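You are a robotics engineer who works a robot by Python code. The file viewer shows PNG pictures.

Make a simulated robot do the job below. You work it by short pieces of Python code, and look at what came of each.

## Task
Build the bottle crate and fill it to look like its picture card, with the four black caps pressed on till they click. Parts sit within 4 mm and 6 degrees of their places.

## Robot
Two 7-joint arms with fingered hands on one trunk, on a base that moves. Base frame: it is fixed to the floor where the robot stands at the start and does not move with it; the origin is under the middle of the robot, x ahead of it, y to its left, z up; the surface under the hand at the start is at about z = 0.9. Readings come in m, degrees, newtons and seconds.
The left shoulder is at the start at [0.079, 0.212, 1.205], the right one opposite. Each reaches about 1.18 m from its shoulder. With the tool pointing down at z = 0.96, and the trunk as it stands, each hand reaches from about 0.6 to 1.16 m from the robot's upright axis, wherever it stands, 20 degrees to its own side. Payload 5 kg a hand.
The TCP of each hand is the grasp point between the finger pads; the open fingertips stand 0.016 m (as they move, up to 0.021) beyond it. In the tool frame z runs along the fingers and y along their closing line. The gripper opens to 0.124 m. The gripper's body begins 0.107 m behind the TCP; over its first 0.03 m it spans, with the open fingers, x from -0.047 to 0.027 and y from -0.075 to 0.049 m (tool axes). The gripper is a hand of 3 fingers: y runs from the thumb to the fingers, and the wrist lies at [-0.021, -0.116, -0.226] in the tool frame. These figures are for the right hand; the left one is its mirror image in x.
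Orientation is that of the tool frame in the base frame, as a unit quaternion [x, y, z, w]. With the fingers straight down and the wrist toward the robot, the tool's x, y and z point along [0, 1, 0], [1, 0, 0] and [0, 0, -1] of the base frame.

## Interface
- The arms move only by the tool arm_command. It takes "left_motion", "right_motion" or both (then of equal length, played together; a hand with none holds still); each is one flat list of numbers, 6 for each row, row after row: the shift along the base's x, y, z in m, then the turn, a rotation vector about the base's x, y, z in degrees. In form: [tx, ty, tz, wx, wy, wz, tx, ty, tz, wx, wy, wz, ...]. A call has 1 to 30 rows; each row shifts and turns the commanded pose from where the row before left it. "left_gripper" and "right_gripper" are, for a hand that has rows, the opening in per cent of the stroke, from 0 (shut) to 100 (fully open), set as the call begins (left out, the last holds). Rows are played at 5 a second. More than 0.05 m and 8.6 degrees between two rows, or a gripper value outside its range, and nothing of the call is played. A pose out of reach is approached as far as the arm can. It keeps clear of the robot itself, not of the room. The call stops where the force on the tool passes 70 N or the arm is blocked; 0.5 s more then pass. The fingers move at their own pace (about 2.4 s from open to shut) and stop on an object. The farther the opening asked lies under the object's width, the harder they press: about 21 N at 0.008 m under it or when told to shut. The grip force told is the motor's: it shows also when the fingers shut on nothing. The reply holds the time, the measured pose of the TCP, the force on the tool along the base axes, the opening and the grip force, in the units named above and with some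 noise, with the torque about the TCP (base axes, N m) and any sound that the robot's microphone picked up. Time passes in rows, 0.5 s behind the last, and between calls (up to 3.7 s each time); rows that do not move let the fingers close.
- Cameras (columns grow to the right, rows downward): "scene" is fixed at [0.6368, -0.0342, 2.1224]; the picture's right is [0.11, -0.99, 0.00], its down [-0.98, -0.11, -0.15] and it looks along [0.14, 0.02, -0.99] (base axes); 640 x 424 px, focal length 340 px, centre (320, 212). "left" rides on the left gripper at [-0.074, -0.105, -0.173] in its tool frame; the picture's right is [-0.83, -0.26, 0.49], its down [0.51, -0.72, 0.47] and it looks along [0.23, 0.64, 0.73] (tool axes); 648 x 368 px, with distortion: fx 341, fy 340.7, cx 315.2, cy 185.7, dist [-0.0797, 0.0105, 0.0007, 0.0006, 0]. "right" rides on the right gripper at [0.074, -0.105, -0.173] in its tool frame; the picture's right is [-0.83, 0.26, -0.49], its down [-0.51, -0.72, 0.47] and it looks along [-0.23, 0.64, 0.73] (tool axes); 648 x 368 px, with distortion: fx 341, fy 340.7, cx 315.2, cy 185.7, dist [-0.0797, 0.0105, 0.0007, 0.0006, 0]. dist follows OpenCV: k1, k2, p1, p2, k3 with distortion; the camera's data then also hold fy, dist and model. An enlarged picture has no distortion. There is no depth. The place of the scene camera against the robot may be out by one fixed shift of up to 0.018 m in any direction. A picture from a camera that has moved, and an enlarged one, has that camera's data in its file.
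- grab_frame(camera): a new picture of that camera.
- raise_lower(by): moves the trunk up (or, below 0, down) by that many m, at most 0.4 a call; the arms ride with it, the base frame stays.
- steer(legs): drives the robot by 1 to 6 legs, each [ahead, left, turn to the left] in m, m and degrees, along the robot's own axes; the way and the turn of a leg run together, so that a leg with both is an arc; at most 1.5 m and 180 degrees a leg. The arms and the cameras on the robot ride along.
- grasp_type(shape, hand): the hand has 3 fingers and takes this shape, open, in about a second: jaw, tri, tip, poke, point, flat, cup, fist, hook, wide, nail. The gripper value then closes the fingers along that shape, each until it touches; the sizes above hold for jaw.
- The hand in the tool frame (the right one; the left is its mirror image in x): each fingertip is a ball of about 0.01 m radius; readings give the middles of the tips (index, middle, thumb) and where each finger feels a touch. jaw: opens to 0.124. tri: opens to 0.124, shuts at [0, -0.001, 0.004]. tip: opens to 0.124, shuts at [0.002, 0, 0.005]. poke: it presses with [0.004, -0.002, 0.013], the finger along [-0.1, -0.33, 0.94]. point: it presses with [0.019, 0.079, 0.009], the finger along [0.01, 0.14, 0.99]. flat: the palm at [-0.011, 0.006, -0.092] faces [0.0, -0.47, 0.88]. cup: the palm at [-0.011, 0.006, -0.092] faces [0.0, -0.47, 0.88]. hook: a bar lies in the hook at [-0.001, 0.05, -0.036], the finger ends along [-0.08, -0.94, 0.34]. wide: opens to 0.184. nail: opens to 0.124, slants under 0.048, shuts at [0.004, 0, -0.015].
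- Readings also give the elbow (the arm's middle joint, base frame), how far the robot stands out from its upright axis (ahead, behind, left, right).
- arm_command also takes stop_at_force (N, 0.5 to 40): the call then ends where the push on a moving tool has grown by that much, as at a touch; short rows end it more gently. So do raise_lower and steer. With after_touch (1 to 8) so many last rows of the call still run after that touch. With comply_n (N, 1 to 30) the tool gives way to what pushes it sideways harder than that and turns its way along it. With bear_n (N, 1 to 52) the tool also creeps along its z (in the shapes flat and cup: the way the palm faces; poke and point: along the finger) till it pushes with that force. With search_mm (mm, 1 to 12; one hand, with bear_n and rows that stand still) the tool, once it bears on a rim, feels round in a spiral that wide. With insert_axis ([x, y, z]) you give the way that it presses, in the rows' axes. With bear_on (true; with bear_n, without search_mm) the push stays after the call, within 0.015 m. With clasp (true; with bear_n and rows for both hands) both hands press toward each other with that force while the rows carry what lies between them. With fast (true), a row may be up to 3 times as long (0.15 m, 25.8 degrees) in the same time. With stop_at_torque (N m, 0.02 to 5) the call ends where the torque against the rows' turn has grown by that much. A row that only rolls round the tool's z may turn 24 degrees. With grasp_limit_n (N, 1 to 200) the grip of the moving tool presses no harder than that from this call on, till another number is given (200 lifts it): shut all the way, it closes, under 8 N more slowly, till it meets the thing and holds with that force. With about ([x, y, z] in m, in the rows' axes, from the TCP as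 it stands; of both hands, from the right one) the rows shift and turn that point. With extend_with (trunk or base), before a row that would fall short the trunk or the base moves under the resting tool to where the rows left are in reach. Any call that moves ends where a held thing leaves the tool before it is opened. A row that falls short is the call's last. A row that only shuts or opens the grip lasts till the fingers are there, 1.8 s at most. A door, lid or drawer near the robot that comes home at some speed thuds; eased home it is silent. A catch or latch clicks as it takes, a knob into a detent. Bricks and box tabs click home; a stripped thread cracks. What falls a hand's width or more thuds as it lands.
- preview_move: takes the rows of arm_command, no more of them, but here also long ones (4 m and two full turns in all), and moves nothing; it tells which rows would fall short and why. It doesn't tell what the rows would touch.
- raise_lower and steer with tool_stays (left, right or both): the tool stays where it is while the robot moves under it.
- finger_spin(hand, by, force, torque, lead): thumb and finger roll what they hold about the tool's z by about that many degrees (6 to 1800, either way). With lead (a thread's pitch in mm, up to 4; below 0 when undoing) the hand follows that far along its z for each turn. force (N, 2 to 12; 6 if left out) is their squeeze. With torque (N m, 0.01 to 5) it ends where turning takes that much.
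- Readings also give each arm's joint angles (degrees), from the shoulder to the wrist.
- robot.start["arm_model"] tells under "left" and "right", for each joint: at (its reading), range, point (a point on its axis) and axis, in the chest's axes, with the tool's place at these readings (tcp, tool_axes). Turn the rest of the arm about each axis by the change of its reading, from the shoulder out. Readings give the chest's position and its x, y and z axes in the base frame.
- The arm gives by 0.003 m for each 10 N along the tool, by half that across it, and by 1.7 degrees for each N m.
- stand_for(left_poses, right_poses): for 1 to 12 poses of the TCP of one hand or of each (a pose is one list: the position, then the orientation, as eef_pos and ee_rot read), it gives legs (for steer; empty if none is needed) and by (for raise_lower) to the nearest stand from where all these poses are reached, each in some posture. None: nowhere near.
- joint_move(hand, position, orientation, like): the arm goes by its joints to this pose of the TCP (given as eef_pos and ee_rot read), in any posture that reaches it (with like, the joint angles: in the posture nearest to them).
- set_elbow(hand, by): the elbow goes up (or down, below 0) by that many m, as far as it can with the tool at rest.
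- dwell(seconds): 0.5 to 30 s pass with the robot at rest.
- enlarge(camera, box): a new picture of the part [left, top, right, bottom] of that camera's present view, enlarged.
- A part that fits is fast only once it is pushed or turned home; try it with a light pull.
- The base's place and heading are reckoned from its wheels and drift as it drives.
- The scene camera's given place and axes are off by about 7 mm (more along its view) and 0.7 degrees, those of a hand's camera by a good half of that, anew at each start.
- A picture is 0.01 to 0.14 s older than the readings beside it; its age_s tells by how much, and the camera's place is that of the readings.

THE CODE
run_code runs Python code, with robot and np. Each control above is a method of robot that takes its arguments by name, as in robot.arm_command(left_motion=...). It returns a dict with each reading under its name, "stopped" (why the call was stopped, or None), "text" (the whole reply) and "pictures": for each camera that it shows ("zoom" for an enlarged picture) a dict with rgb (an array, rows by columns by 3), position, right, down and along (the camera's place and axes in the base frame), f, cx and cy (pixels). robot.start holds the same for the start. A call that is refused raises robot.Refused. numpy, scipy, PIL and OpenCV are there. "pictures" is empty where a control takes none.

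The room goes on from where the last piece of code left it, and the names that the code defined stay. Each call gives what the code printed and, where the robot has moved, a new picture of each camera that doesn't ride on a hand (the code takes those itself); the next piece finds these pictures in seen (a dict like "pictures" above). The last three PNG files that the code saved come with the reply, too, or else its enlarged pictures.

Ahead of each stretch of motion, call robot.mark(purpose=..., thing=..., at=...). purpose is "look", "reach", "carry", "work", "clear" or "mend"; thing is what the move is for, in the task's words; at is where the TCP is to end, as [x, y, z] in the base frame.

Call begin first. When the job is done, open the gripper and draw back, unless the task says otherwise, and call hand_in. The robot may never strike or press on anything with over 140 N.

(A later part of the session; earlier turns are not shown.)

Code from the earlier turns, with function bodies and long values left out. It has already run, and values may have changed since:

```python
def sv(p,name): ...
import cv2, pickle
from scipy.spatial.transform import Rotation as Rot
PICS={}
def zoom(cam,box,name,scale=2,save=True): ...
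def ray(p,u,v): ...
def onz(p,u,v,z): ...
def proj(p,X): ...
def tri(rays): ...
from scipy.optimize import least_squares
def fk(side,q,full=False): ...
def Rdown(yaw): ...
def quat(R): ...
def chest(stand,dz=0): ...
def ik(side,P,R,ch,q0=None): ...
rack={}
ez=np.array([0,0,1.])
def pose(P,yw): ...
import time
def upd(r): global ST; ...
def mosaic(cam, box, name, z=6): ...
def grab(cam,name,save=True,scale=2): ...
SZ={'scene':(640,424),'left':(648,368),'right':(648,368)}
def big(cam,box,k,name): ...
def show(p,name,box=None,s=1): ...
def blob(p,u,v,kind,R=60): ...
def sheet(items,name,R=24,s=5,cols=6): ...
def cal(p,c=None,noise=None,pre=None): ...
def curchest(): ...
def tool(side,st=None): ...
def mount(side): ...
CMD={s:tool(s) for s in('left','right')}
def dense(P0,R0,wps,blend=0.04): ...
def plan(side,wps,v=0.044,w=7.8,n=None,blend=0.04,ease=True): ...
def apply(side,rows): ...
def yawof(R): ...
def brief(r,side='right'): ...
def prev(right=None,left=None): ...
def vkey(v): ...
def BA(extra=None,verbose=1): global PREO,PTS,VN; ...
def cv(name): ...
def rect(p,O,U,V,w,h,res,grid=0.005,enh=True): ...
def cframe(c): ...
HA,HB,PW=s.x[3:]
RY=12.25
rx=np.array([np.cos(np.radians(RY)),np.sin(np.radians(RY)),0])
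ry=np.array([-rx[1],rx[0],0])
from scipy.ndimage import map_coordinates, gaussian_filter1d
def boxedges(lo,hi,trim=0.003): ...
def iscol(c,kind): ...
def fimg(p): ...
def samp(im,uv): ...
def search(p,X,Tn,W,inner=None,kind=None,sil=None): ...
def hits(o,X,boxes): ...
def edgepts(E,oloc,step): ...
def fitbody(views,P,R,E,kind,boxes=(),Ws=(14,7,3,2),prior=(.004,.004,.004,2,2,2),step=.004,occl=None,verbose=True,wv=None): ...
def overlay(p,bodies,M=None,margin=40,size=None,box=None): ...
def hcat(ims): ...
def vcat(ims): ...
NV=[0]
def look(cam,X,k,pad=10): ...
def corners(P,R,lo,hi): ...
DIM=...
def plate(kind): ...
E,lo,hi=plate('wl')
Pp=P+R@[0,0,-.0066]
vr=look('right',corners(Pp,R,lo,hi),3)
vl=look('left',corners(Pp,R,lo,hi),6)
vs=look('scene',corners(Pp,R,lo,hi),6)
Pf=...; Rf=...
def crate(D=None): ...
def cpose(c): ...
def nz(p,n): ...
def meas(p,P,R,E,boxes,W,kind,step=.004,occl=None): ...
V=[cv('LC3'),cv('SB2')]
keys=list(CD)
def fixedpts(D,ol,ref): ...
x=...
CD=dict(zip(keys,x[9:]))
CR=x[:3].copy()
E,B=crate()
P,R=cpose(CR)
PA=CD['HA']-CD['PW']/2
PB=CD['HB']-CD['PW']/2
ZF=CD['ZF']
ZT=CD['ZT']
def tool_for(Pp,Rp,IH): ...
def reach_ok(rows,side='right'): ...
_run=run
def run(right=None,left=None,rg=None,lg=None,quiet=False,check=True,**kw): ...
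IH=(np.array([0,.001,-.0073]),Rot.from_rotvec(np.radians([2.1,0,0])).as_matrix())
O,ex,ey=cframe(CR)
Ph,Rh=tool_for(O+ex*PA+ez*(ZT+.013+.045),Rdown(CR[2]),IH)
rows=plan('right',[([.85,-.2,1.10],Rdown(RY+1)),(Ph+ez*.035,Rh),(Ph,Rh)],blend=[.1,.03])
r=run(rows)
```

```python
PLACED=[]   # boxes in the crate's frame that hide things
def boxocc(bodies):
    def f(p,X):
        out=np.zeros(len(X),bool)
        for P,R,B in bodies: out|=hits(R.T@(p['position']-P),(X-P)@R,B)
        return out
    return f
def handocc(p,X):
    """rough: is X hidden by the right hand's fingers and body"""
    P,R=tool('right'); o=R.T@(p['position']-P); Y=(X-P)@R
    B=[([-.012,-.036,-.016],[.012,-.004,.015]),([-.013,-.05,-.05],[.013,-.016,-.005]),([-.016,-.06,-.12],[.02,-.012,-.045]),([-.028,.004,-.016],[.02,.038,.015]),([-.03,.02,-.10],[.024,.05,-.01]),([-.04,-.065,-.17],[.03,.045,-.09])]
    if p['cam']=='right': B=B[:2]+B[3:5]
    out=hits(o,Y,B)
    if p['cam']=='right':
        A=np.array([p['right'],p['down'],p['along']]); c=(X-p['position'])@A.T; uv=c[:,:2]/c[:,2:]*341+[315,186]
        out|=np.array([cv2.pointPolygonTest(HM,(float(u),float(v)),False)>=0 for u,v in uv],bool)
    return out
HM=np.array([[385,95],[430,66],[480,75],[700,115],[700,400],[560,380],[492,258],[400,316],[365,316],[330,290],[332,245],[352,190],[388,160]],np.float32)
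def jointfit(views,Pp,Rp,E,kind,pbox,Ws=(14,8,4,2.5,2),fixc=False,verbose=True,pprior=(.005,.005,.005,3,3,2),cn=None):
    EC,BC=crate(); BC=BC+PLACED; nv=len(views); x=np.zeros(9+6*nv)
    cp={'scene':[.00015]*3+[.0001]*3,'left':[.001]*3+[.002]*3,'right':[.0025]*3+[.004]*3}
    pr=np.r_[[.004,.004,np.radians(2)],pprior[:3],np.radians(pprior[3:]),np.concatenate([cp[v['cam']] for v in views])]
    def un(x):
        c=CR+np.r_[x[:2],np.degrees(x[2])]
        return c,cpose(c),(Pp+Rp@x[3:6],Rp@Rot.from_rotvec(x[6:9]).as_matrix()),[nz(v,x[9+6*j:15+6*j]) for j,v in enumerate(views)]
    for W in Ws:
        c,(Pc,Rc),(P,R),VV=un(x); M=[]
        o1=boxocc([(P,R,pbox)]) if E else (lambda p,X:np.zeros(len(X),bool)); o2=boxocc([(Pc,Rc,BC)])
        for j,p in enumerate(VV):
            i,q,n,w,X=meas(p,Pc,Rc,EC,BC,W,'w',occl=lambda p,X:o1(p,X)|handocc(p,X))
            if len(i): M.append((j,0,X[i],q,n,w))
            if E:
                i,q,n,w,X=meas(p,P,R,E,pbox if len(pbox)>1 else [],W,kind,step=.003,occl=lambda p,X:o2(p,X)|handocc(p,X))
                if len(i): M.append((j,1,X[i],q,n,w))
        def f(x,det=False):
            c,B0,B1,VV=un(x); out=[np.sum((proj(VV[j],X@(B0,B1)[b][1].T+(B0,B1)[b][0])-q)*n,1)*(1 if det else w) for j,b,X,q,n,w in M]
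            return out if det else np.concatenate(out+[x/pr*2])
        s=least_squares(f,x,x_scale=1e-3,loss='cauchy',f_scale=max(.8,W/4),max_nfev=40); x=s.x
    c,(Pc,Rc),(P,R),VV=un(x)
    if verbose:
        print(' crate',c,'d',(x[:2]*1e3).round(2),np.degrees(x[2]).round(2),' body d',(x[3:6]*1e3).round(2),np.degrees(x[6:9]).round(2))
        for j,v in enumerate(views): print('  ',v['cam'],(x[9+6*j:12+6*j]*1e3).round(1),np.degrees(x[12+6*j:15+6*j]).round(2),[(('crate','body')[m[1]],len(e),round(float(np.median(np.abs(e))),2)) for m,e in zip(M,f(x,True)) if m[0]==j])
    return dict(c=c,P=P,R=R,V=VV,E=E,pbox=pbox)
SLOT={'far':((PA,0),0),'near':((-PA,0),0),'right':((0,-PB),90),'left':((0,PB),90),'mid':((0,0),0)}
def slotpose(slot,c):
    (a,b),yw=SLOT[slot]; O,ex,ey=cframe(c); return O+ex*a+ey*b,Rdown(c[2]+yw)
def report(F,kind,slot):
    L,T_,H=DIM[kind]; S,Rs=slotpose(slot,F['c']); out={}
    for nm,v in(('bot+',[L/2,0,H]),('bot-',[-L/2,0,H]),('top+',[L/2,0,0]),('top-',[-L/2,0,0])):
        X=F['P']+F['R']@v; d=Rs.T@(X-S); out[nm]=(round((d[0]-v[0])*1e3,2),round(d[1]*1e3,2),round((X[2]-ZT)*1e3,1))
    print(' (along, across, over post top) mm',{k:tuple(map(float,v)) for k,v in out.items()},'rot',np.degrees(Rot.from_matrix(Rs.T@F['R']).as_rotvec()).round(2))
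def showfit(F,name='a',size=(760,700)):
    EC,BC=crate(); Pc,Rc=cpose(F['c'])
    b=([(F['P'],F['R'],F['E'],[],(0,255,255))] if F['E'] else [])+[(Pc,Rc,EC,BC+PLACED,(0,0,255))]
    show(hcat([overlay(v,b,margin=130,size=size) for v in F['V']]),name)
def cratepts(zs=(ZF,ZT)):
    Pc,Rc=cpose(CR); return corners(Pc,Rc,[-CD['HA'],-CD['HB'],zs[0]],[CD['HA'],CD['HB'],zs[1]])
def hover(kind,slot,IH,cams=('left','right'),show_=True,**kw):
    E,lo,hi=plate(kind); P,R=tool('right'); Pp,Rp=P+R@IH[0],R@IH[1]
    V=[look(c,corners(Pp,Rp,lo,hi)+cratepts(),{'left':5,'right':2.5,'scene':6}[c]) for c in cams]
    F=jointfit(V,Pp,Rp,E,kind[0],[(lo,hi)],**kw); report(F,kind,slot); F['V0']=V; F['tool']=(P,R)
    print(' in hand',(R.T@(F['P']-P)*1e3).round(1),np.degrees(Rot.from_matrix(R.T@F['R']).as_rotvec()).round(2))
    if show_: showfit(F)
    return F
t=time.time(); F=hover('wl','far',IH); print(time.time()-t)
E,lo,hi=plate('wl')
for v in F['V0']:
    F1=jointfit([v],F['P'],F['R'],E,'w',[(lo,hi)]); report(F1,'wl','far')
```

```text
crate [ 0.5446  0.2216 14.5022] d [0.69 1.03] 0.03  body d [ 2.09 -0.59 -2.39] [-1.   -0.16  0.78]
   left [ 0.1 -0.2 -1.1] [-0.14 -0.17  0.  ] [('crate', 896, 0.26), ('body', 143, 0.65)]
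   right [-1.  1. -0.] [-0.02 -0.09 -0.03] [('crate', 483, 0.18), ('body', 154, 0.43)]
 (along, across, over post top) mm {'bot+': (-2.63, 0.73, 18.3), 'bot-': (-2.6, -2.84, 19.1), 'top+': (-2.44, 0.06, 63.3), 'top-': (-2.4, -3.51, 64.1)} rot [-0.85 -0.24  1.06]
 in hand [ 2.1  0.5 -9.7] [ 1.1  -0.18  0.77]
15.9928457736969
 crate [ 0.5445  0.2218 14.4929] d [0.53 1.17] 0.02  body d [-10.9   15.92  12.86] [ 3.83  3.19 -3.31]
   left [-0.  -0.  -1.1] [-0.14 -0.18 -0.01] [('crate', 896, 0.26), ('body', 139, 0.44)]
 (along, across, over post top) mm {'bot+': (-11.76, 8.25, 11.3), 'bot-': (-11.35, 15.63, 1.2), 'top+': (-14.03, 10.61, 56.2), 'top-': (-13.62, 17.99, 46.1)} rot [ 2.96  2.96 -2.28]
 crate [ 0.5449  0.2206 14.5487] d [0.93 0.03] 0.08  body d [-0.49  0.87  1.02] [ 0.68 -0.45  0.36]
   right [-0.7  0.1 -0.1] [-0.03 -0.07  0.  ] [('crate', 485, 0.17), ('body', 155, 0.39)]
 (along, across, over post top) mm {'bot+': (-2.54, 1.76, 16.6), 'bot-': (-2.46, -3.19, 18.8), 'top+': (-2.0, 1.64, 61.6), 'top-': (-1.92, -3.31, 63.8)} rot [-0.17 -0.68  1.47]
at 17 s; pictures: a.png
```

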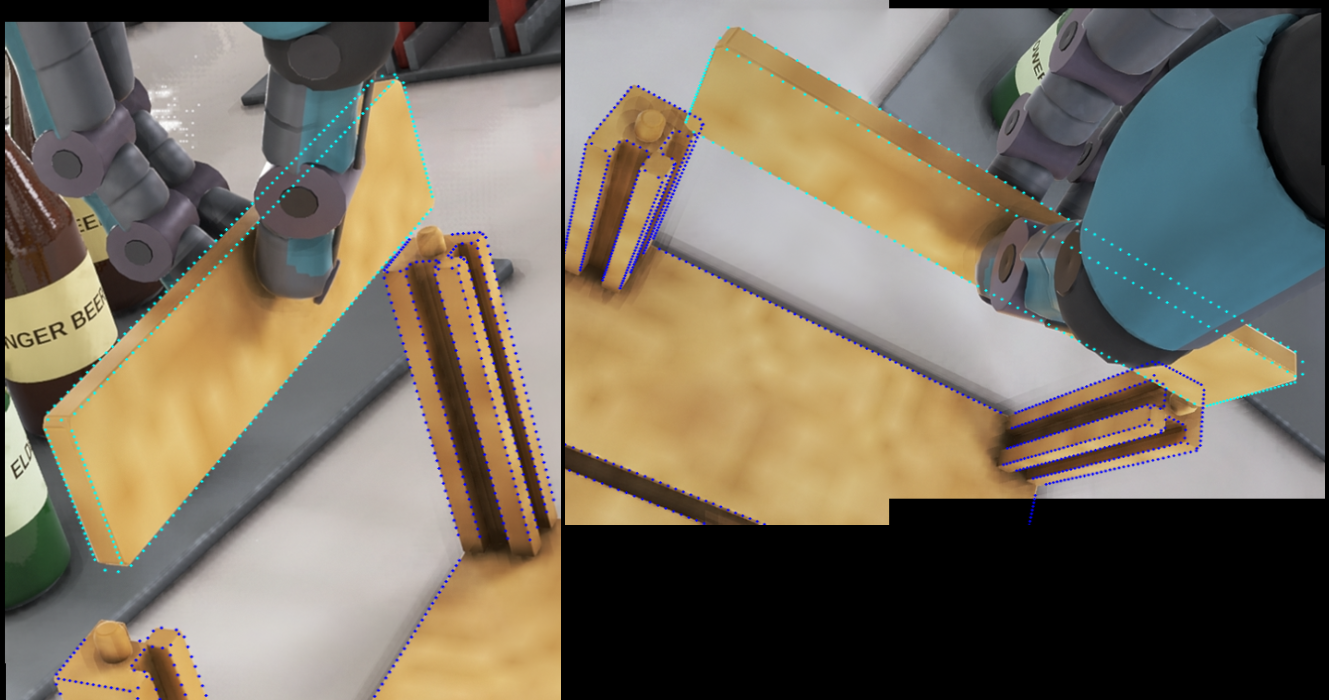

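```python
def plate(kind,dim=None):
    L,T_,H=DIM[kind] if dim is None else dim; lo,hi=np.array([-L/2,-T_/2,0]),np.array([L/2,T_/2,H])
    E=boxedges(lo,hi,.005)
    E=[e for e in E if abs((e[1]-e[0])[1])<1e-9]
    return E,lo,hi
def dimfit(F,kind,Ws=(8,5,3,2),free=(1,1,1)):
    P0,R0=F['P'],F['R']; d0=np.array(DIM[kind]); x=np.zeros(9); EC,BC=crate(); o2=boxocc([(*cpose(F['c']),BC+PLACED)])
    def un(x): return P0+R0@x[:3],R0@Rot.from_rotvec(x[3:6]).as_matrix(),d0+x[6:]
    for W in Ws:
        P,R,d=un(x); E,lo,hi=plate(kind,d); M=[]
        for p in F['V']:
            i,q,n,w,X=meas(p,P,R,E,[],W,kind[0],step=.002,occl=lambda p,X:o2(p,X)|handocc(p,X)); M.append((p,X[i]/d,q,n,w))
        def f(x,det=False):
            P,R,d=un(x); o=[np.sum((proj(p,(X*d)@R.T+P)-q)*n,1)*(1 if det else w) for p,X,q,n,w in M]
            return o if det else np.concatenate(o+[x[6:]/np.where(free,.001,1e-6)])
        s=least_squares(f,x,x_scale=1e-3,loss='cauchy',f_scale=max(.8,W/4)); x=s.x
    P,R,d=un(x); print(' dims',d*1e3,[round(float(np.median(np.abs(e))),2) for e in f(x,True)]); G=dict(F); G.update(P=P,R=R,E=plate(kind,d)[0],M=M); return G,d
G,d=dimfit(F,'wl'); report(G,'wl','far')
ims=[]
for v,m in zip(G['V'],G['M']):
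    q=dict(v); im=v['rgb'].copy()
    for u in m[2]: cv2.circle(im,(int(round((u[0]-.5)*8)),int(round((u[1]-.5)*8))),6,(255,0,0),-1,cv2.LINE_AA,3)
    q['rgb']=im; ims.append(overlay(q,[(G['P'],G['R'],G['E'],[],(0,255,255))],size=(1400,1300)))
show(ims[0],'a');show(ims[1],'b')
```

```text
dims [193.0649   7.6389  43.6446] [0.18, 0.22]
 (along, across, over post top) mm {'bot+': (-2.71, 0.05, 17.9), 'bot-': (-2.68, -3.15, 17.7), 'top+': (-2.77, 0.61, 62.9), 'top-': (-2.75, -2.59, 62.7)} rot [0.71 0.08 0.95]
at 17 s; pictures: a.png, b.png
```

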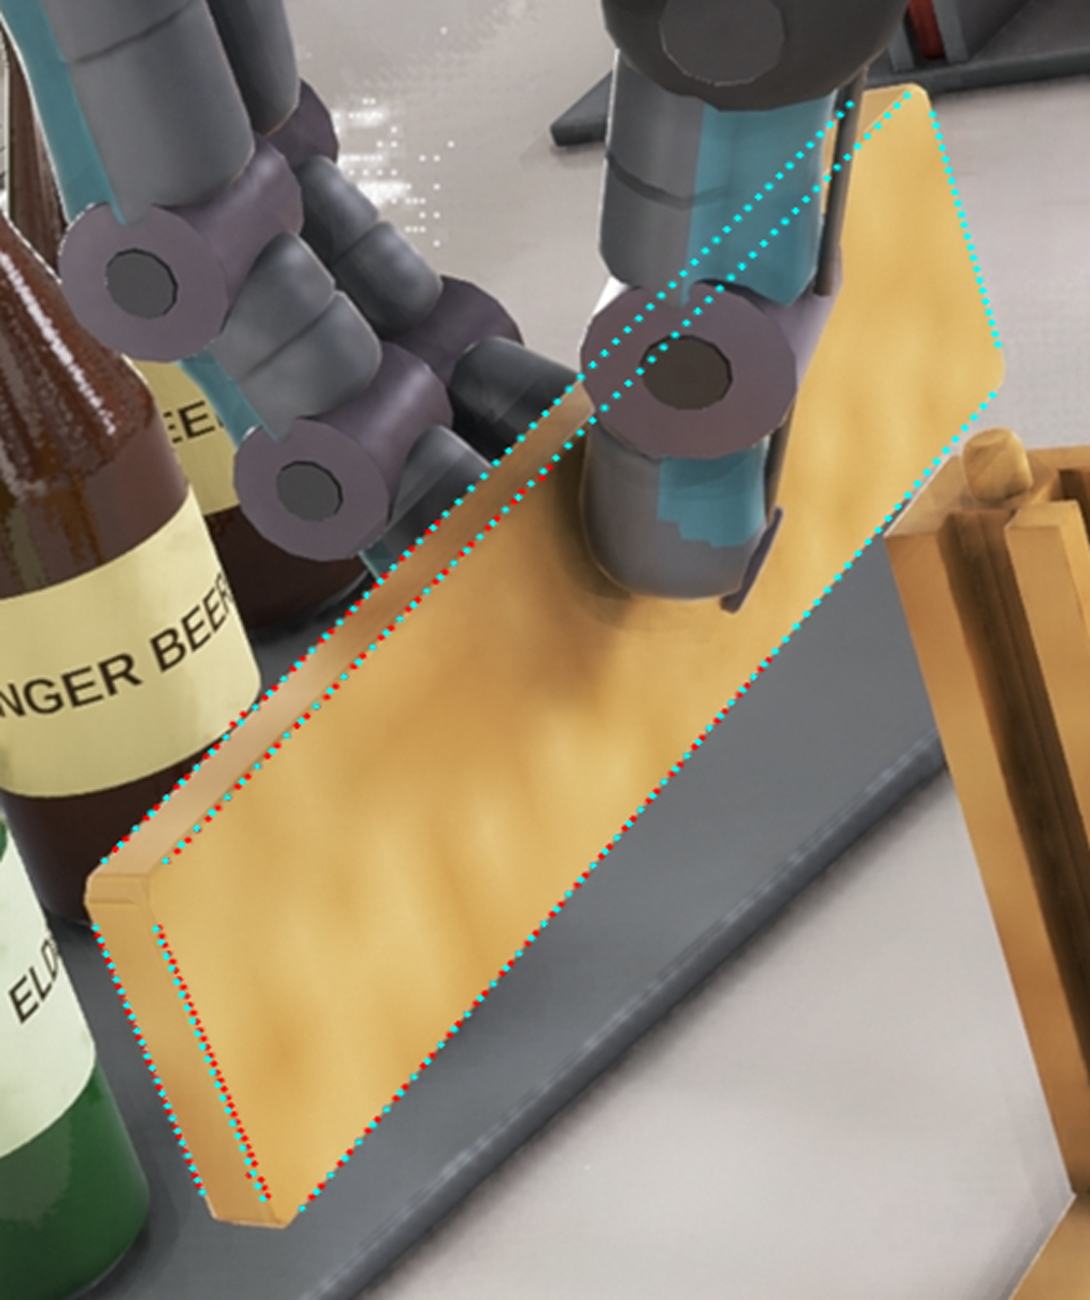

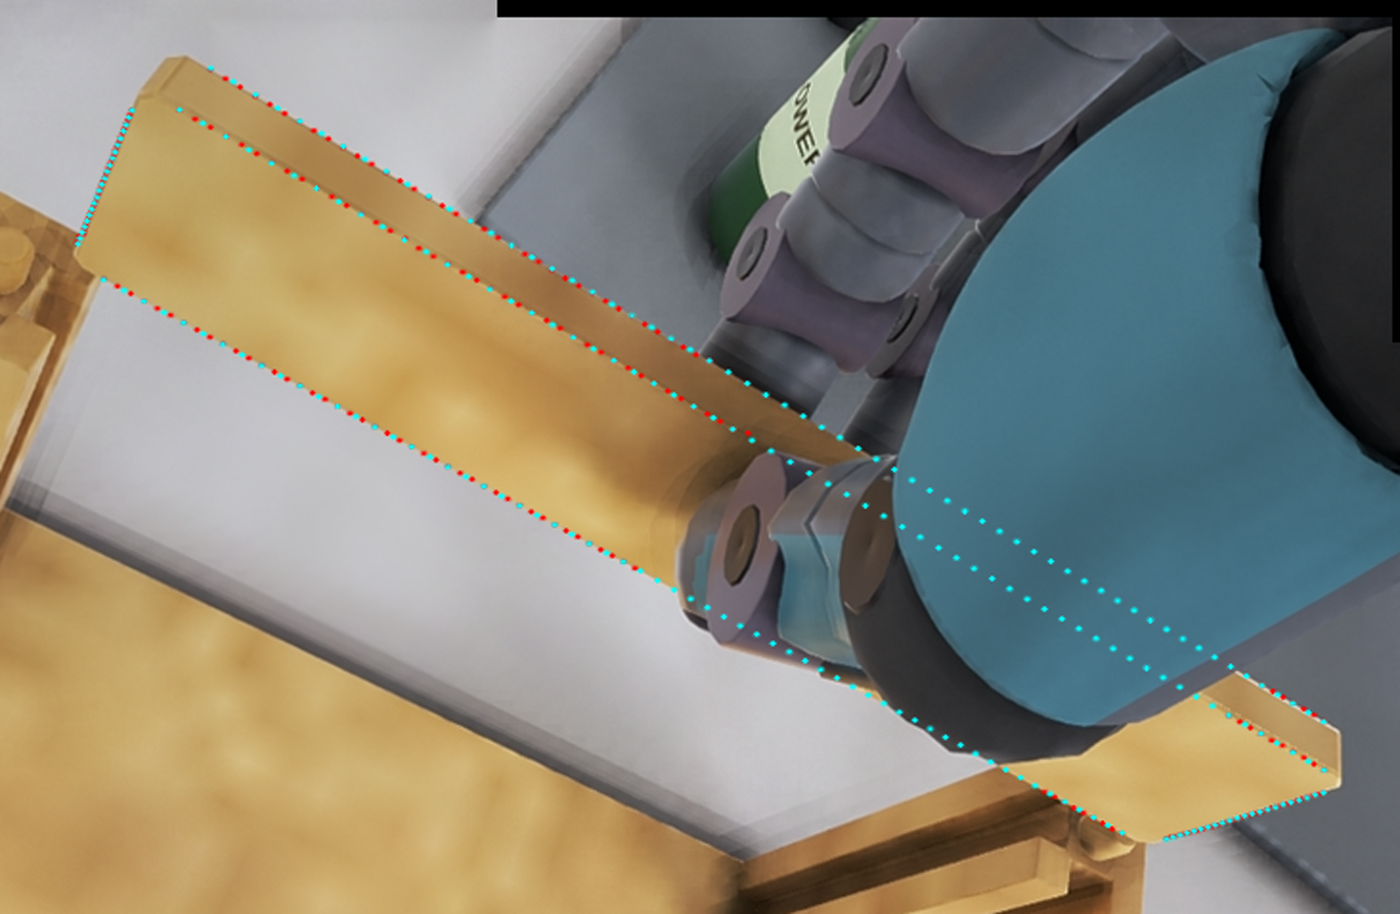

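```python
DIM['wl']=(.1931,.0077,.0437); DIM['ws']=(.1250,.0077,.0437)
CAPS_=[((0,-.012,.004),(0,-.023,-.018),.0125),((0,-.023,-.018),(0,-.037,-.056),.016),((0,-.037,-.056),(0,-.036,-.11),.023),
 ((.009,.012,.005),(.009,.026,-.006),.012),((.009,.026,-.006),(.009,.038,-.035),.014),((.009,.038,-.035),(.009,.04,-.095),.014),
 ((-.016,.012,.005),(-.016,.026,-.006),.012),((-.016,.026,-.006),(-.016,.038,-.035),.014),((-.016,.038,-.035),(-.016,.04,-.095),.014),((-.005,.03,-.10),(-.012,-.05,-.16),.036)]
def handocc(p,X):
    P,R=tool('right',p['st']); o=R.T@(p['position']-P); Y=(X-P)@R; d=Y-o; Ln=np.linalg.norm(d,axis=1); d=d/Ln[:,None]; out=np.zeros(len(X),bool)
    for a,b,r_ in (CAPS_ if p['cam']!='right' else CAPS_[:2]+CAPS_[3:5]+CAPS_[6:8]):
        for t in np.linspace(0,1,6):
            c=np.array(a)+(np.array(b)-a)*t-o; s=d@c; out|=(c@c-s*s<r_*r_)&(s<Ln)
    if p['cam']=='right':
        A=np.array([p['right'],p['down'],p['along']]); c=(X-p['position'])@A.T; uv=c[:,:2]/c[:,2:]*341+[315,186]
        out|=np.array([cv2.pointPolygonTest(HM,(float(u),float(v)),False)>=0 for u,v in uv],bool)
    return out
def correct(F,kind,slot,zbot):
    """commanded tool pose that sets the held panel square over its slot with its bottom at zbot"""
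    S,Rs=slotpose(slot,F['c']); Pt=S+ez*(zbot+DIM[kind][2]); dR=Rs@F['R'].T; Pc,Rc=CMD['right']; Pm=F['tool'][0]
    return Pc+(Pt+dR@(Pm-F['P'])-Pm),dR@Rc
E,lo,hi=plate('wl'); F2=jointfit(F['V0'],G['P'],G['R'],E,'w',[(lo,hi)],Ws=(6,3,2)); F2['tool']=F['tool']; report(F2,'wl','far')
Pn,Rn=correct(F2,'wl','far',ZT+.003); P0=CMD['right'][0]
r=run(plan('right',[(Pn+ez*.007,Rn),(Pn,Rn)],n=3,blend=.004))
IH=(F2['tool'][1].T@(F2['P']-F2['tool'][0]),F2['tool'][1].T@F2['R'])
F=hover('wl','far',IH,Ws=(10,5,3,2))
```

```text
crate [ 0.5446  0.2216 14.5011] d [0.66 1.04] 0.03  body d [-0.02 -0.03 -0.01] [-0.11  0.01 -0.03]
   left [ 0.  -0.1 -1.2] [-0.15 -0.18  0.  ] [('crate', 906, 0.26), ('body', 187, 0.18)]
   right [-1.   1.  -0.1] [-0.01 -0.08 -0.02] [('crate', 518, 0.17), ('body', 152, 0.26)]
 (along, across, over post top) mm {'bot+': (-2.74, 0.08, 19.2), 'bot-': (-2.72, -3.02, 19.0), 'top+': (-2.81, 0.54, 62.9), 'top-': (-2.78, -2.56, 62.7)} rot [0.61 0.08 0.92]
right t 17.8 pos [0.6106 0.2378 1.0662] err mm [-0.4 -3.   3.9] roterr [-0.07  0.34 -0.19] F [1.0, -0.6, -0.6] T [-0.04, 0.0, -0.02] w 0.0048 g 21.0 stopped None ["right joints allow a turn about the tool's z of: [270.0, -90.0]"]
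 crate [ 0.5447  0.2217 14.4877] d [0.72 1.09] 0.02  body d [-0.69  0.99  0.68] [-0.11 -0.08 -0.04]
   left [-0.  -0.1 -1.2] [-0.15 -0.19 -0.  ] [('crate', 892, 0.27), ('body', 183, 0.16)]
   right [-0.3  1.2 -1.1] [ 0.02 -0.1  -0.02] [('crate', 503, 0.18), ('body', 151, 0.26)]
 (along, across, over post top) mm {'bot+': (0.19, -0.21, 2.9), 'bot-': (0.19, 0.18, 2.9), 'top+': (0.18, -0.15, 46.6), 'top-': (0.18, 0.24, 46.6)} rot [ 0.09  0.02 -0.12]
 in hand [ 1.   2.1 -8. ] [2.45 0.08 0.6 ]
at 18 s; pictures: scene, a.png
```

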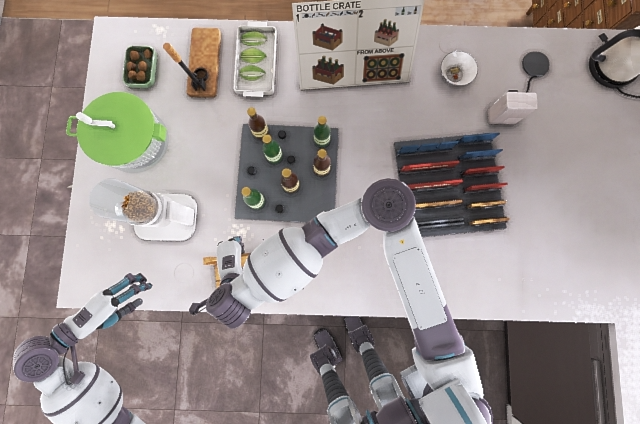

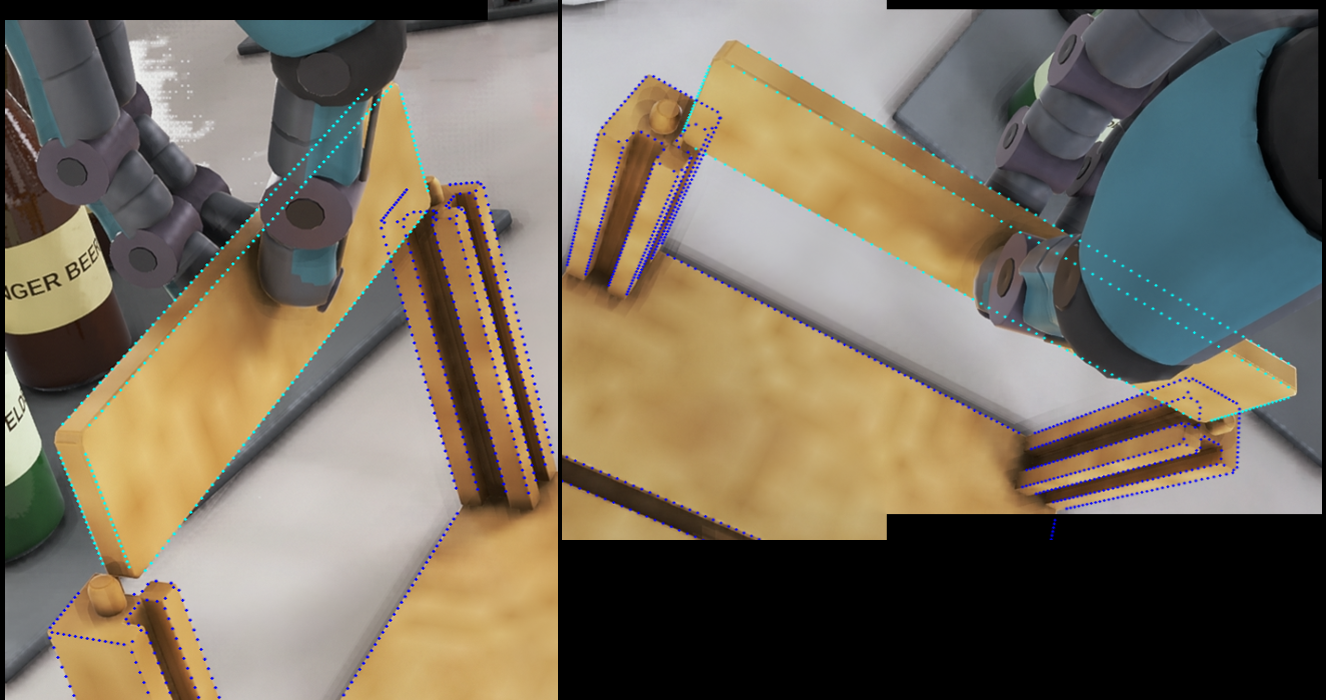

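```python
def down(d,step=.005,first=(.002,.002,.003)):
    s=list(first); rem=d-sum(s); n=int(np.ceil(rem/step)); s+=[rem/n]*n
    rows=np.zeros((len(s),6)); rows[:,2]=-np.array(s); return rows
z0=tool('right')[0][2]
r=run(down(.1175),stop_at_force=5); print('went',z0-tool('right')[0][2])
IH=(F['tool'][1].T@(F['P']-F['tool'][0]),F['tool'][1].T@F['R'])
F=hover('wl','far',IH,Ws=(10,5,3,2))
```

```text
right t 23.8 pos [0.6126 0.2372 0.9503] err mm [0. 0. 0.] roterr [-0.07  0.34 -0.19] F [0.2, -0.4, 1.7] T [0.03, 0.02, 0.02] w 0.0056 g 21.1 stopped stopped in row 26 (right hand): the force on the tool changed by as much as was asked; the commanded pose now lies on the row's line, as far along as the tool got ["right joints allow a turn about the tool's z of: [260.0, -90.0]", "stopped in row 26 (right hand): the force on the tool changed by as much as was asked; the commanded pose now lies on the row's line, as far along as the tool got"]
went 0.1159
 crate [ 0.5448  0.2218 14.5201] d [0.8 1.2] 0.05  body d [ 4.55 -0.1   1.5 ] [-0.22 -0.04  0.26]
   left [ 0.  -0.1 -1.3] [-0.15 -0.19  0.01] [('crate', 673, 0.29), ('body', 93, 0.28)]
   right [-0.3 -0.1 -2.1] [ 0.03 -0.2  -0.04] [('crate', 412, 0.2), ('body', 125, 0.24)]
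 (along, across, over post top) mm {'bot+': (3.5, 2.02, -114.5), 'bot-': (3.5, 1.42, -114.4), 'top+': (3.52, 1.92, -70.8), 'top-': (3.52, 1.32, -70.7)} rot [-0.13 -0.03  0.18]
 in hand [ 5.6  2.  -6.6] [2.23 0.02 0.86]
at 24 s; pictures: scene, a.png
```

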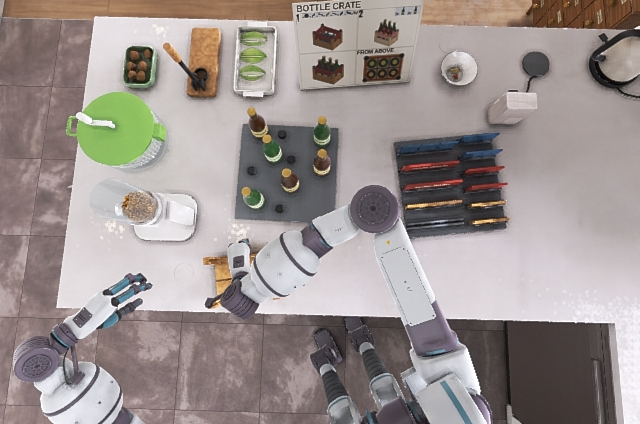

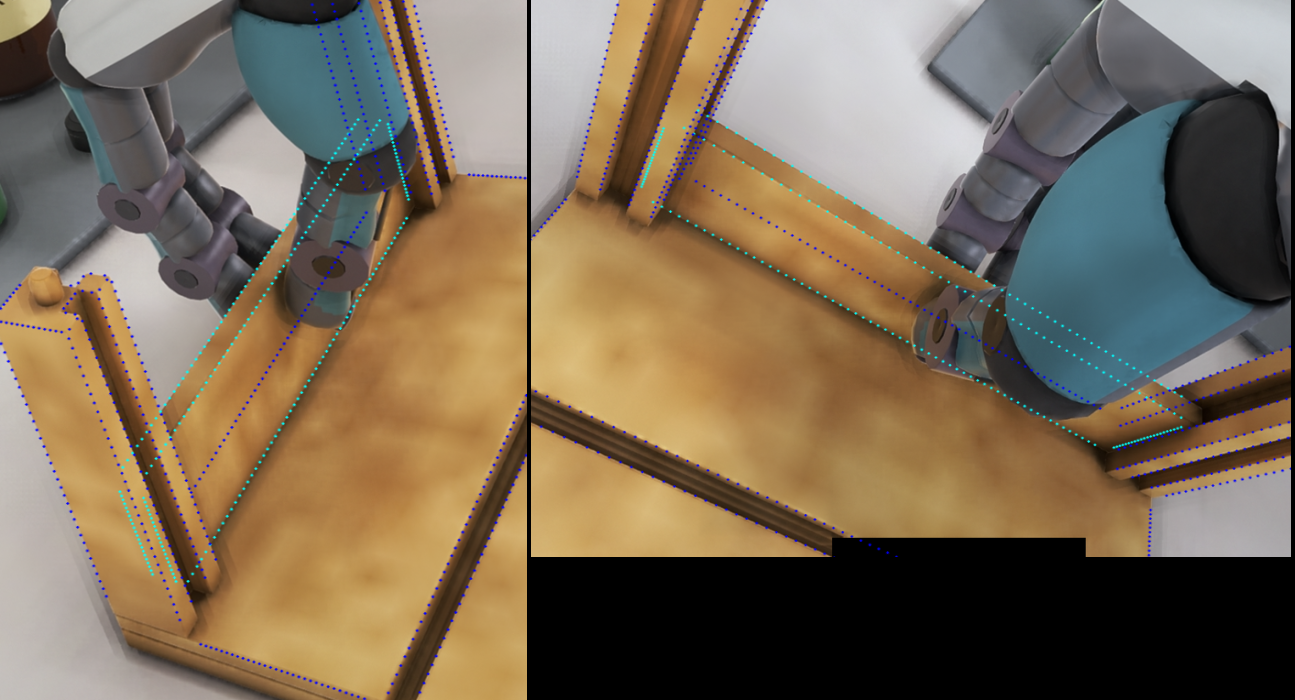

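```python
CR=F['c'].copy()
def addplaced(kind,slot,z0):
    L,T_,H=DIM[kind]; (a,b),yw=SLOT[slot]; h=np.array([T_/2,L/2,0]) if yw==0 else np.array([L/2,T_/2,0])
    PLACED.append((np.array([a,b,z0])-h,np.array([a,b,z0+H])+h))
addplaced('wl','far',ZF)
VIA=np.array([.85,-.2,1.10])
def grasp_pose(nm,depth=.0066,dx=0,dy=0): return rack[nm]-ez*depth+ry*dx+rx*dy
def leave_to_rack(nm,G,op=18,up=1.085,what='',hov=.045):
    P0,R0=CMD['right']; Rr=Rdown(RY)
    top=P0*[1,1,0]+ez*max(up,P0[2]+.045)
    robot.mark(purpose='clear',thing=what[0],at=[float(x) for x in top])
    rows=plan('right',[(top,R0),(VIA,Rdown(min(yawof(R0),40))),(G+ez*.10,Rr),(G+ez*hov,Rr)],blend=[.03,.1,.05])
    k=int(np.argmax(np.cumsum(rows[:,2])>(top[2]-P0[2])*.8))+1
    return rows,k
G=grasp_pose('wl2')
rows,k=leave_to_rack('wl2',G,what=['long wooden side panel']); print(len(rows),k)
assert reach_ok(rows)
r=run(np.zeros((1,6)),rg=18)
robot.mark(purpose='reach',thing='long wooden side panel',at=[float(x) for x in G])
r=run(rows)
def rackcheck(nm,kind):
    E,lo,hi=plate(kind); Pp,Rp=rack[nm].copy(),Rdown(RY); P,R=tool('right')
    E=[(A,np.where(np.arange(3)==2,np.minimum(B,DIM[kind][2]-.024),B),n0,n1) for A,B,n0,n1 in E if A[2]<.01]
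    v=look('right',corners(Pp,Rp,lo,hi),2.5)
    Pf,Rf,M=fitbody([v],Pp,Rp,E,kind[0],prior=(.003,.003,.0003,.3,.1,1),occl=handocc,Ws=(10,5,3,2))
    show(overlay(v,[(Pf,Rf,E,[],(0,255,255))],size=(900,600),margin=80),'a'); return Pf,Rf
Pf,Rf=rackcheck('wl2','wl')
```

```text
22 4
right t 25.3 pos [0.6126 0.2373 0.9501] err mm [ 0.   0.1 -0.2] roterr [-0.07  0.34 -0.19] F [-0.6, -0.4, -0.5] T [-0.01, 0.02, -0.02] w 0.019 g 0.1 stopped None ["right joints allow a turn about the tool's z of: [260.0, -90.0]"]
right t 30.2 pos [ 0.8683 -0.4004  0.9881] err mm [-2.   1.  -1.4] roterr [0.14 0.18 0.09] F [0.0, -0.2, 0.4] T [0.03, -0.01, 0.01] w 0.019 g 0.1 stopped None ["right joints allow a turn about the tool's z of: [310.0, -30.0]"]
  fit d [ 0.57 -0.36 -1.81] [-0.01  0.   -0.17] sd [0.12 0.21 0.51] [0.29 0.1  0.12] [(60, 0.12)]
at 30 s; pictures: scene, a.png
```

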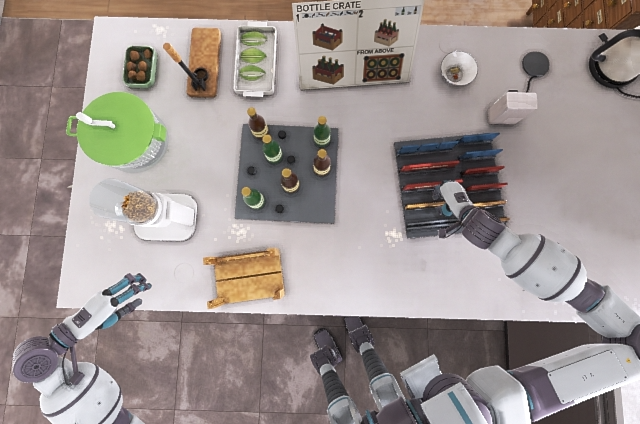

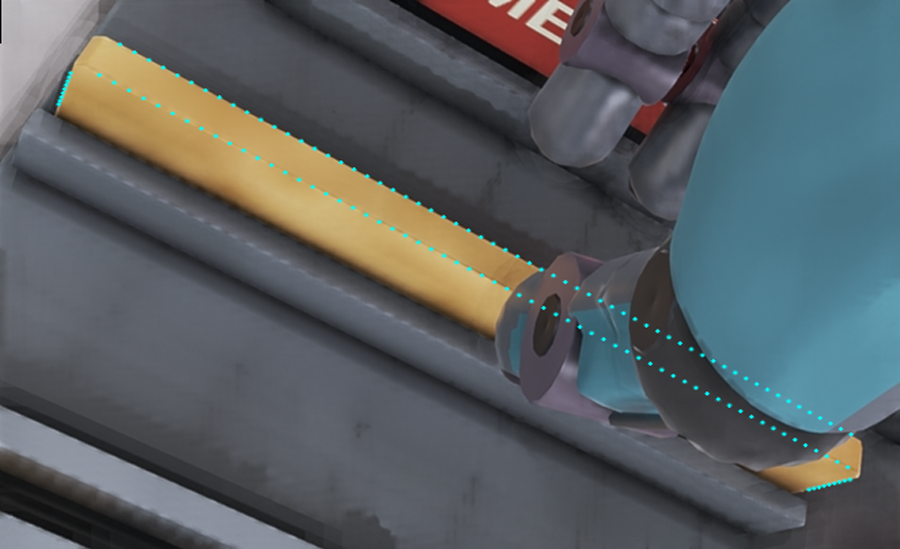

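```python
def sync(): CMD['right']=(tool('right')[0],CMD['right'][1])
def pick(G,what,R=None,**kw):
    sync(); R=Rdown(RY) if R is None else R
    robot.mark(purpose='reach',thing=what,at=[float(x) for x in G])
    P0=CMD['right'][0]
    run(plan('right',[(G+(P0-G)*[0,0,.55],R),(G,R)],v=.022,blend=.01))
    r=run(np.zeros((1,6)),rg=0,**kw); print(r['right_fingertips']); return r
def carry(kind,slot,IH,what,lift=.035,gap=.014,off=(-.002,.001,-.0014),via=None,ztop=None,Rvia=None):
    S,Rs=slotpose(slot,CR); H=DIM[kind][2]; ztop=ZT if ztop is None else ztop
    Ph,Rh=tool_for(S+ez*(ztop+gap+H),Rs,IH); Ph=Ph+off; P0,R0=CMD['right']
    zv=ZT+.032+H-.007
    robot.mark(purpose='carry',thing=what,at=[float(x) for x in Ph])
    yv=RY if SLOT[slot][1]==0 else 40
    wp=[(P0+ez*lift,R0)]+(via or [])+[(VIA*[1,1,0]+ez*max(zv,1.09),Rdown(yv)),(Ph*[1,1,0]+ez*max(zv+.008,Ph[2]+.025),Rh),(Ph,Rh)]
    rows=plan('right',wp,blend=[.008]+[.04]*len(via or [])+[.1,.025]); print(len(rows),rows[:3,:3].round(4).tolist())
    r=run(rows); print(r['right_joint angles'],r['right_elbow']); return r
pick(G,'long wooden side panel')
IH=(np.array([.001,.0017,-.008]),Rot.from_rotvec(np.radians([2.3,0,.6])).as_matrix())
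carry('wl','near',IH,'long wooden side panel',lift=.04)
F=hover('wl','near',IH,Ws=(16,10,5,3,2))
```

```text
right t 31.5 pos [ 0.8703 -0.4021  0.9447] err mm [ 0.  -0.7  0.2] roterr [0.14 0.18 0.09] F [0.3, 1.1, 0.0] T [-0.02, -0.01, 0.01] w 0.019 g 0.1 stopped None ["right joints allow a turn about the tool's z of: [310.0, -30.0]"]
right t 32.9 pos [ 0.8705 -0.402   0.9448] err mm [ 0.2 -0.6  0.3] roterr [0.14 0.18 0.09] F [0.7, -1.1, 0.0] T [0.03, -0.01, -0.05] w 0.0007 g 21.3 stopped None ["right joints allow a turn about the tool's z of: [310.0, -30.0]"]
[[0.0085, 0.0097, 0.0055], [-0.014, 0.0104, 0.0051], [-0.0002, -0.0117, 0.0039]]
21 [[0.0, 0.0, 0.0171], [-0.0011, 0.0112, 0.0291], [-0.0038, 0.0373, 0.0207]]
right t 37.6 pos [0.4757 0.2031 1.0764] err mm [ 1.4 -0.9  0.5] roterr [ 0.06  0.43 -0.32] F [0.3, -0.5, 0.5] T [0.0, 0.01, 0.0] w 0.0005 g 21.0 stopped None ["right joints allow a turn about the tool's z of: [280.0, -100.0]"]
[127.1, 1.4, -104.8, 121.8, -108.1, 97.7, -41.3] [0.7086, -0.0856, 1.4544]
 crate [ 0.5454  0.2223 14.5667] d [0.6 0.5] 0.05  body d [ 2.33  0.47 -0.66] [-0.65 -0.86 -1.77]
   left [ 0.  -0.1 -0.6] [-0.11 -0.08  0.01] [('crate', 777, 0.25), ('body', 184, 0.68)]
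   right [-0.7  0.3 -1.1] [ 0.13 -0.1  -0.06] [('crate', 533, 0.26), ('body', 144, 0.35)]
 (along, across, over post top) mm {'bot+': (1.69, -2.9, 12.6), 'bot-': (1.76, 1.82, 14.9), 'top+': (2.21, -3.1, 56.2), 'top-': (2.28, 1.61, 58.6)} rot [-0.25 -0.68 -1.4 ]
 in hand [ 3.3  2.2 -8.6] [ 1.65 -0.83 -1.19]
at 38 s; pictures: scene, a.png
```

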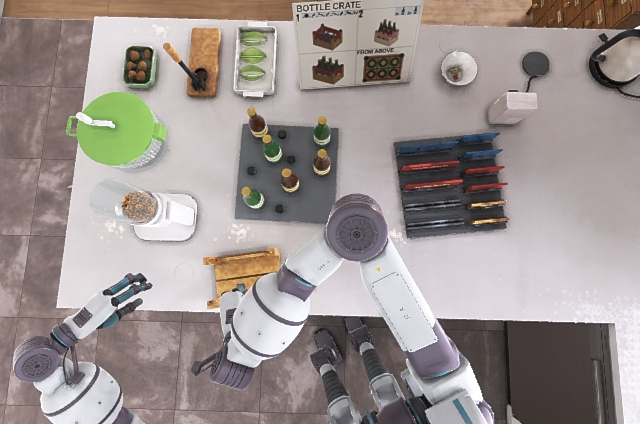

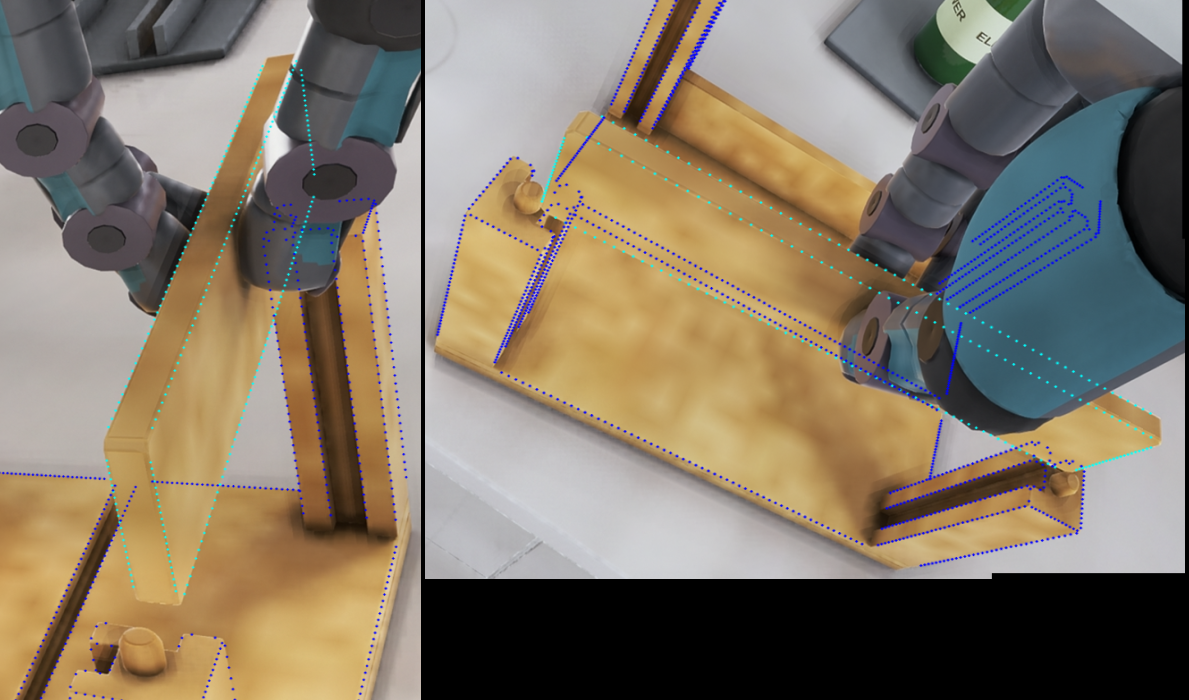

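```python
def showm(G,names='ab',size=(1300,1200)):
    for v,m,nm in zip(G['V'],G['M'],names):
        q=dict(v); im=v['rgb'].copy()
        for u in m[2]: cv2.circle(im,(int(round((u[0]-.5)*8)),int(round((u[1]-.5)*8))),6,(255,0,0),-1,cv2.LINE_AA,3)
        q['rgb']=im; show(overlay(q,[(G['P'],G['R'],G['E'],[],(0,255,255))],size=size),nm)
G2,d=dimfit(F,'wl',Ws=(10,6,4,3,2)); report(G2,'wl','near'); showm(G2)
```

```text
dims [193.2805   7.4185  43.4582] [0.27, 0.35]
 (along, across, over post top) mm {'bot+': (1.59, -3.25, 12.8), 'bot-': (1.66, 1.7, 14.9), 'top+': (2.06, -3.27, 56.5), 'top-': (2.14, 1.68, 58.6)} rot [-0.02 -0.62 -1.47]
at 38 s; pictures: a.png, b.png
```

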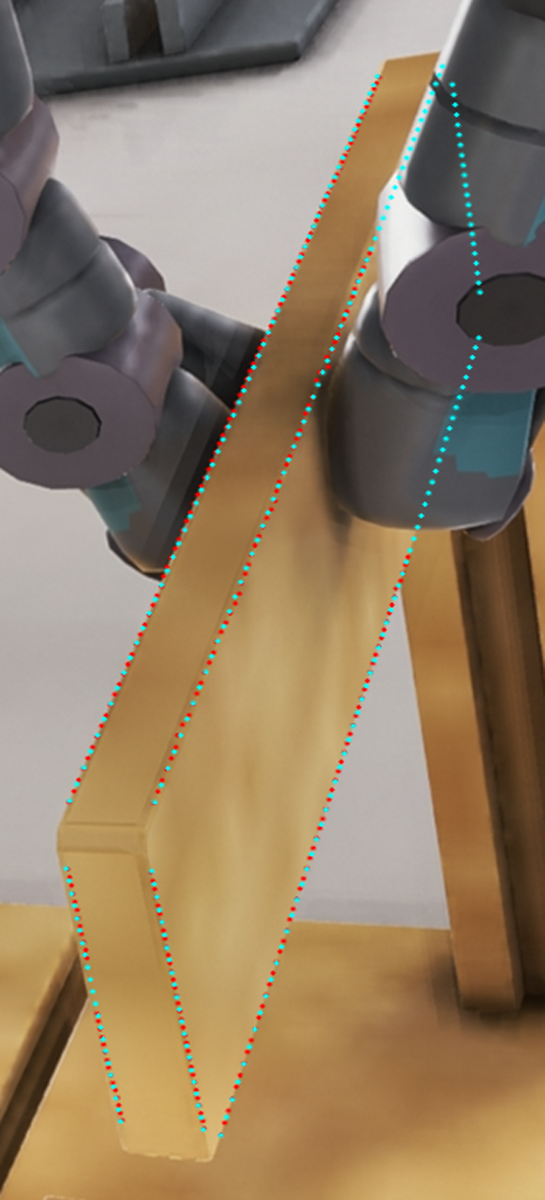

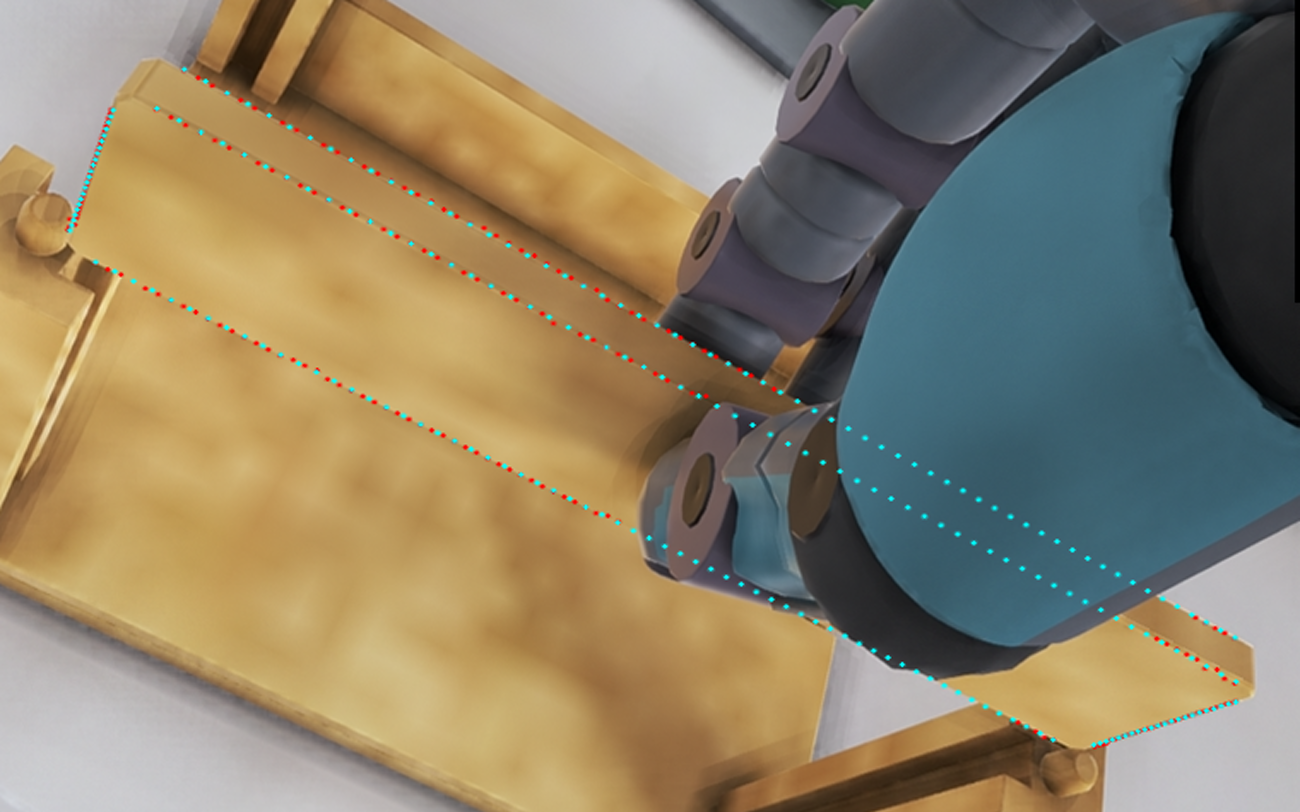

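```python
def inhand(F): return (F['tool'][1].T@(F['P']-F['tool'][0]),F['tool'][1].T@F['R'])
def square(F,kind,slot,zbot=None,**kw):
    global IH,CR
    CR=F['c'].copy(); IH=inhand(F); Pn,Rn=correct(F,kind,slot,ZT+.003 if zbot is None else zbot); dz=CMD['right'][0][2]-Pn[2]
    run(plan('right',[(Pn+ez*max(dz,0)*.55,Rn),(Pn,Rn)],n=3,blend=.004))
    return hover(kind,slot,IH,Ws=(8,5,3,2),**kw)
F=square(F,'wl','near')
```

```text
right t 38.6 pos [0.4766 0.2017 1.0652] err mm [ 1.1 -0.5 -0. ] roterr [-0.05  0.24 -0.06] F [-1.0, 0.5, -1.0] T [-0.01, 0.01, 0.01] w 0.0005 g 21.0 stopped None ["right joints allow a turn about the tool's z of: [280.0, -100.0]"]
 crate [ 0.5457  0.2215 14.324 ] d [ 0.36 -0.83] -0.24  body d [-0.9  -0.21  0.39] [-0.07  0.41  0.08]
   left [-0.1 -0.   0.5] [-0.02 -0.2   0.01] [('crate', 585, 0.42), ('body', 68, 0.23)]
   right [ 0.2  1.3 -1.2] [ 0.01 -0.19 -0.17] [('crate', 513, 0.28), ('body', 127, 0.26)]
 (along, across, over post top) mm {'bot+': (0.42, -1.04, 2.6), 'bot-': (0.43, 0.39, 1.7), 'top+': (0.23, -1.2, 46.3), 'top-': (0.24, 0.23, 45.4)} rot [-0.22  0.25 -0.42]
 in hand [ 2.4  2.  -8.3] [ 1.59 -0.41 -1.1 ]
at 39 s; pictures: scene, a.png
```

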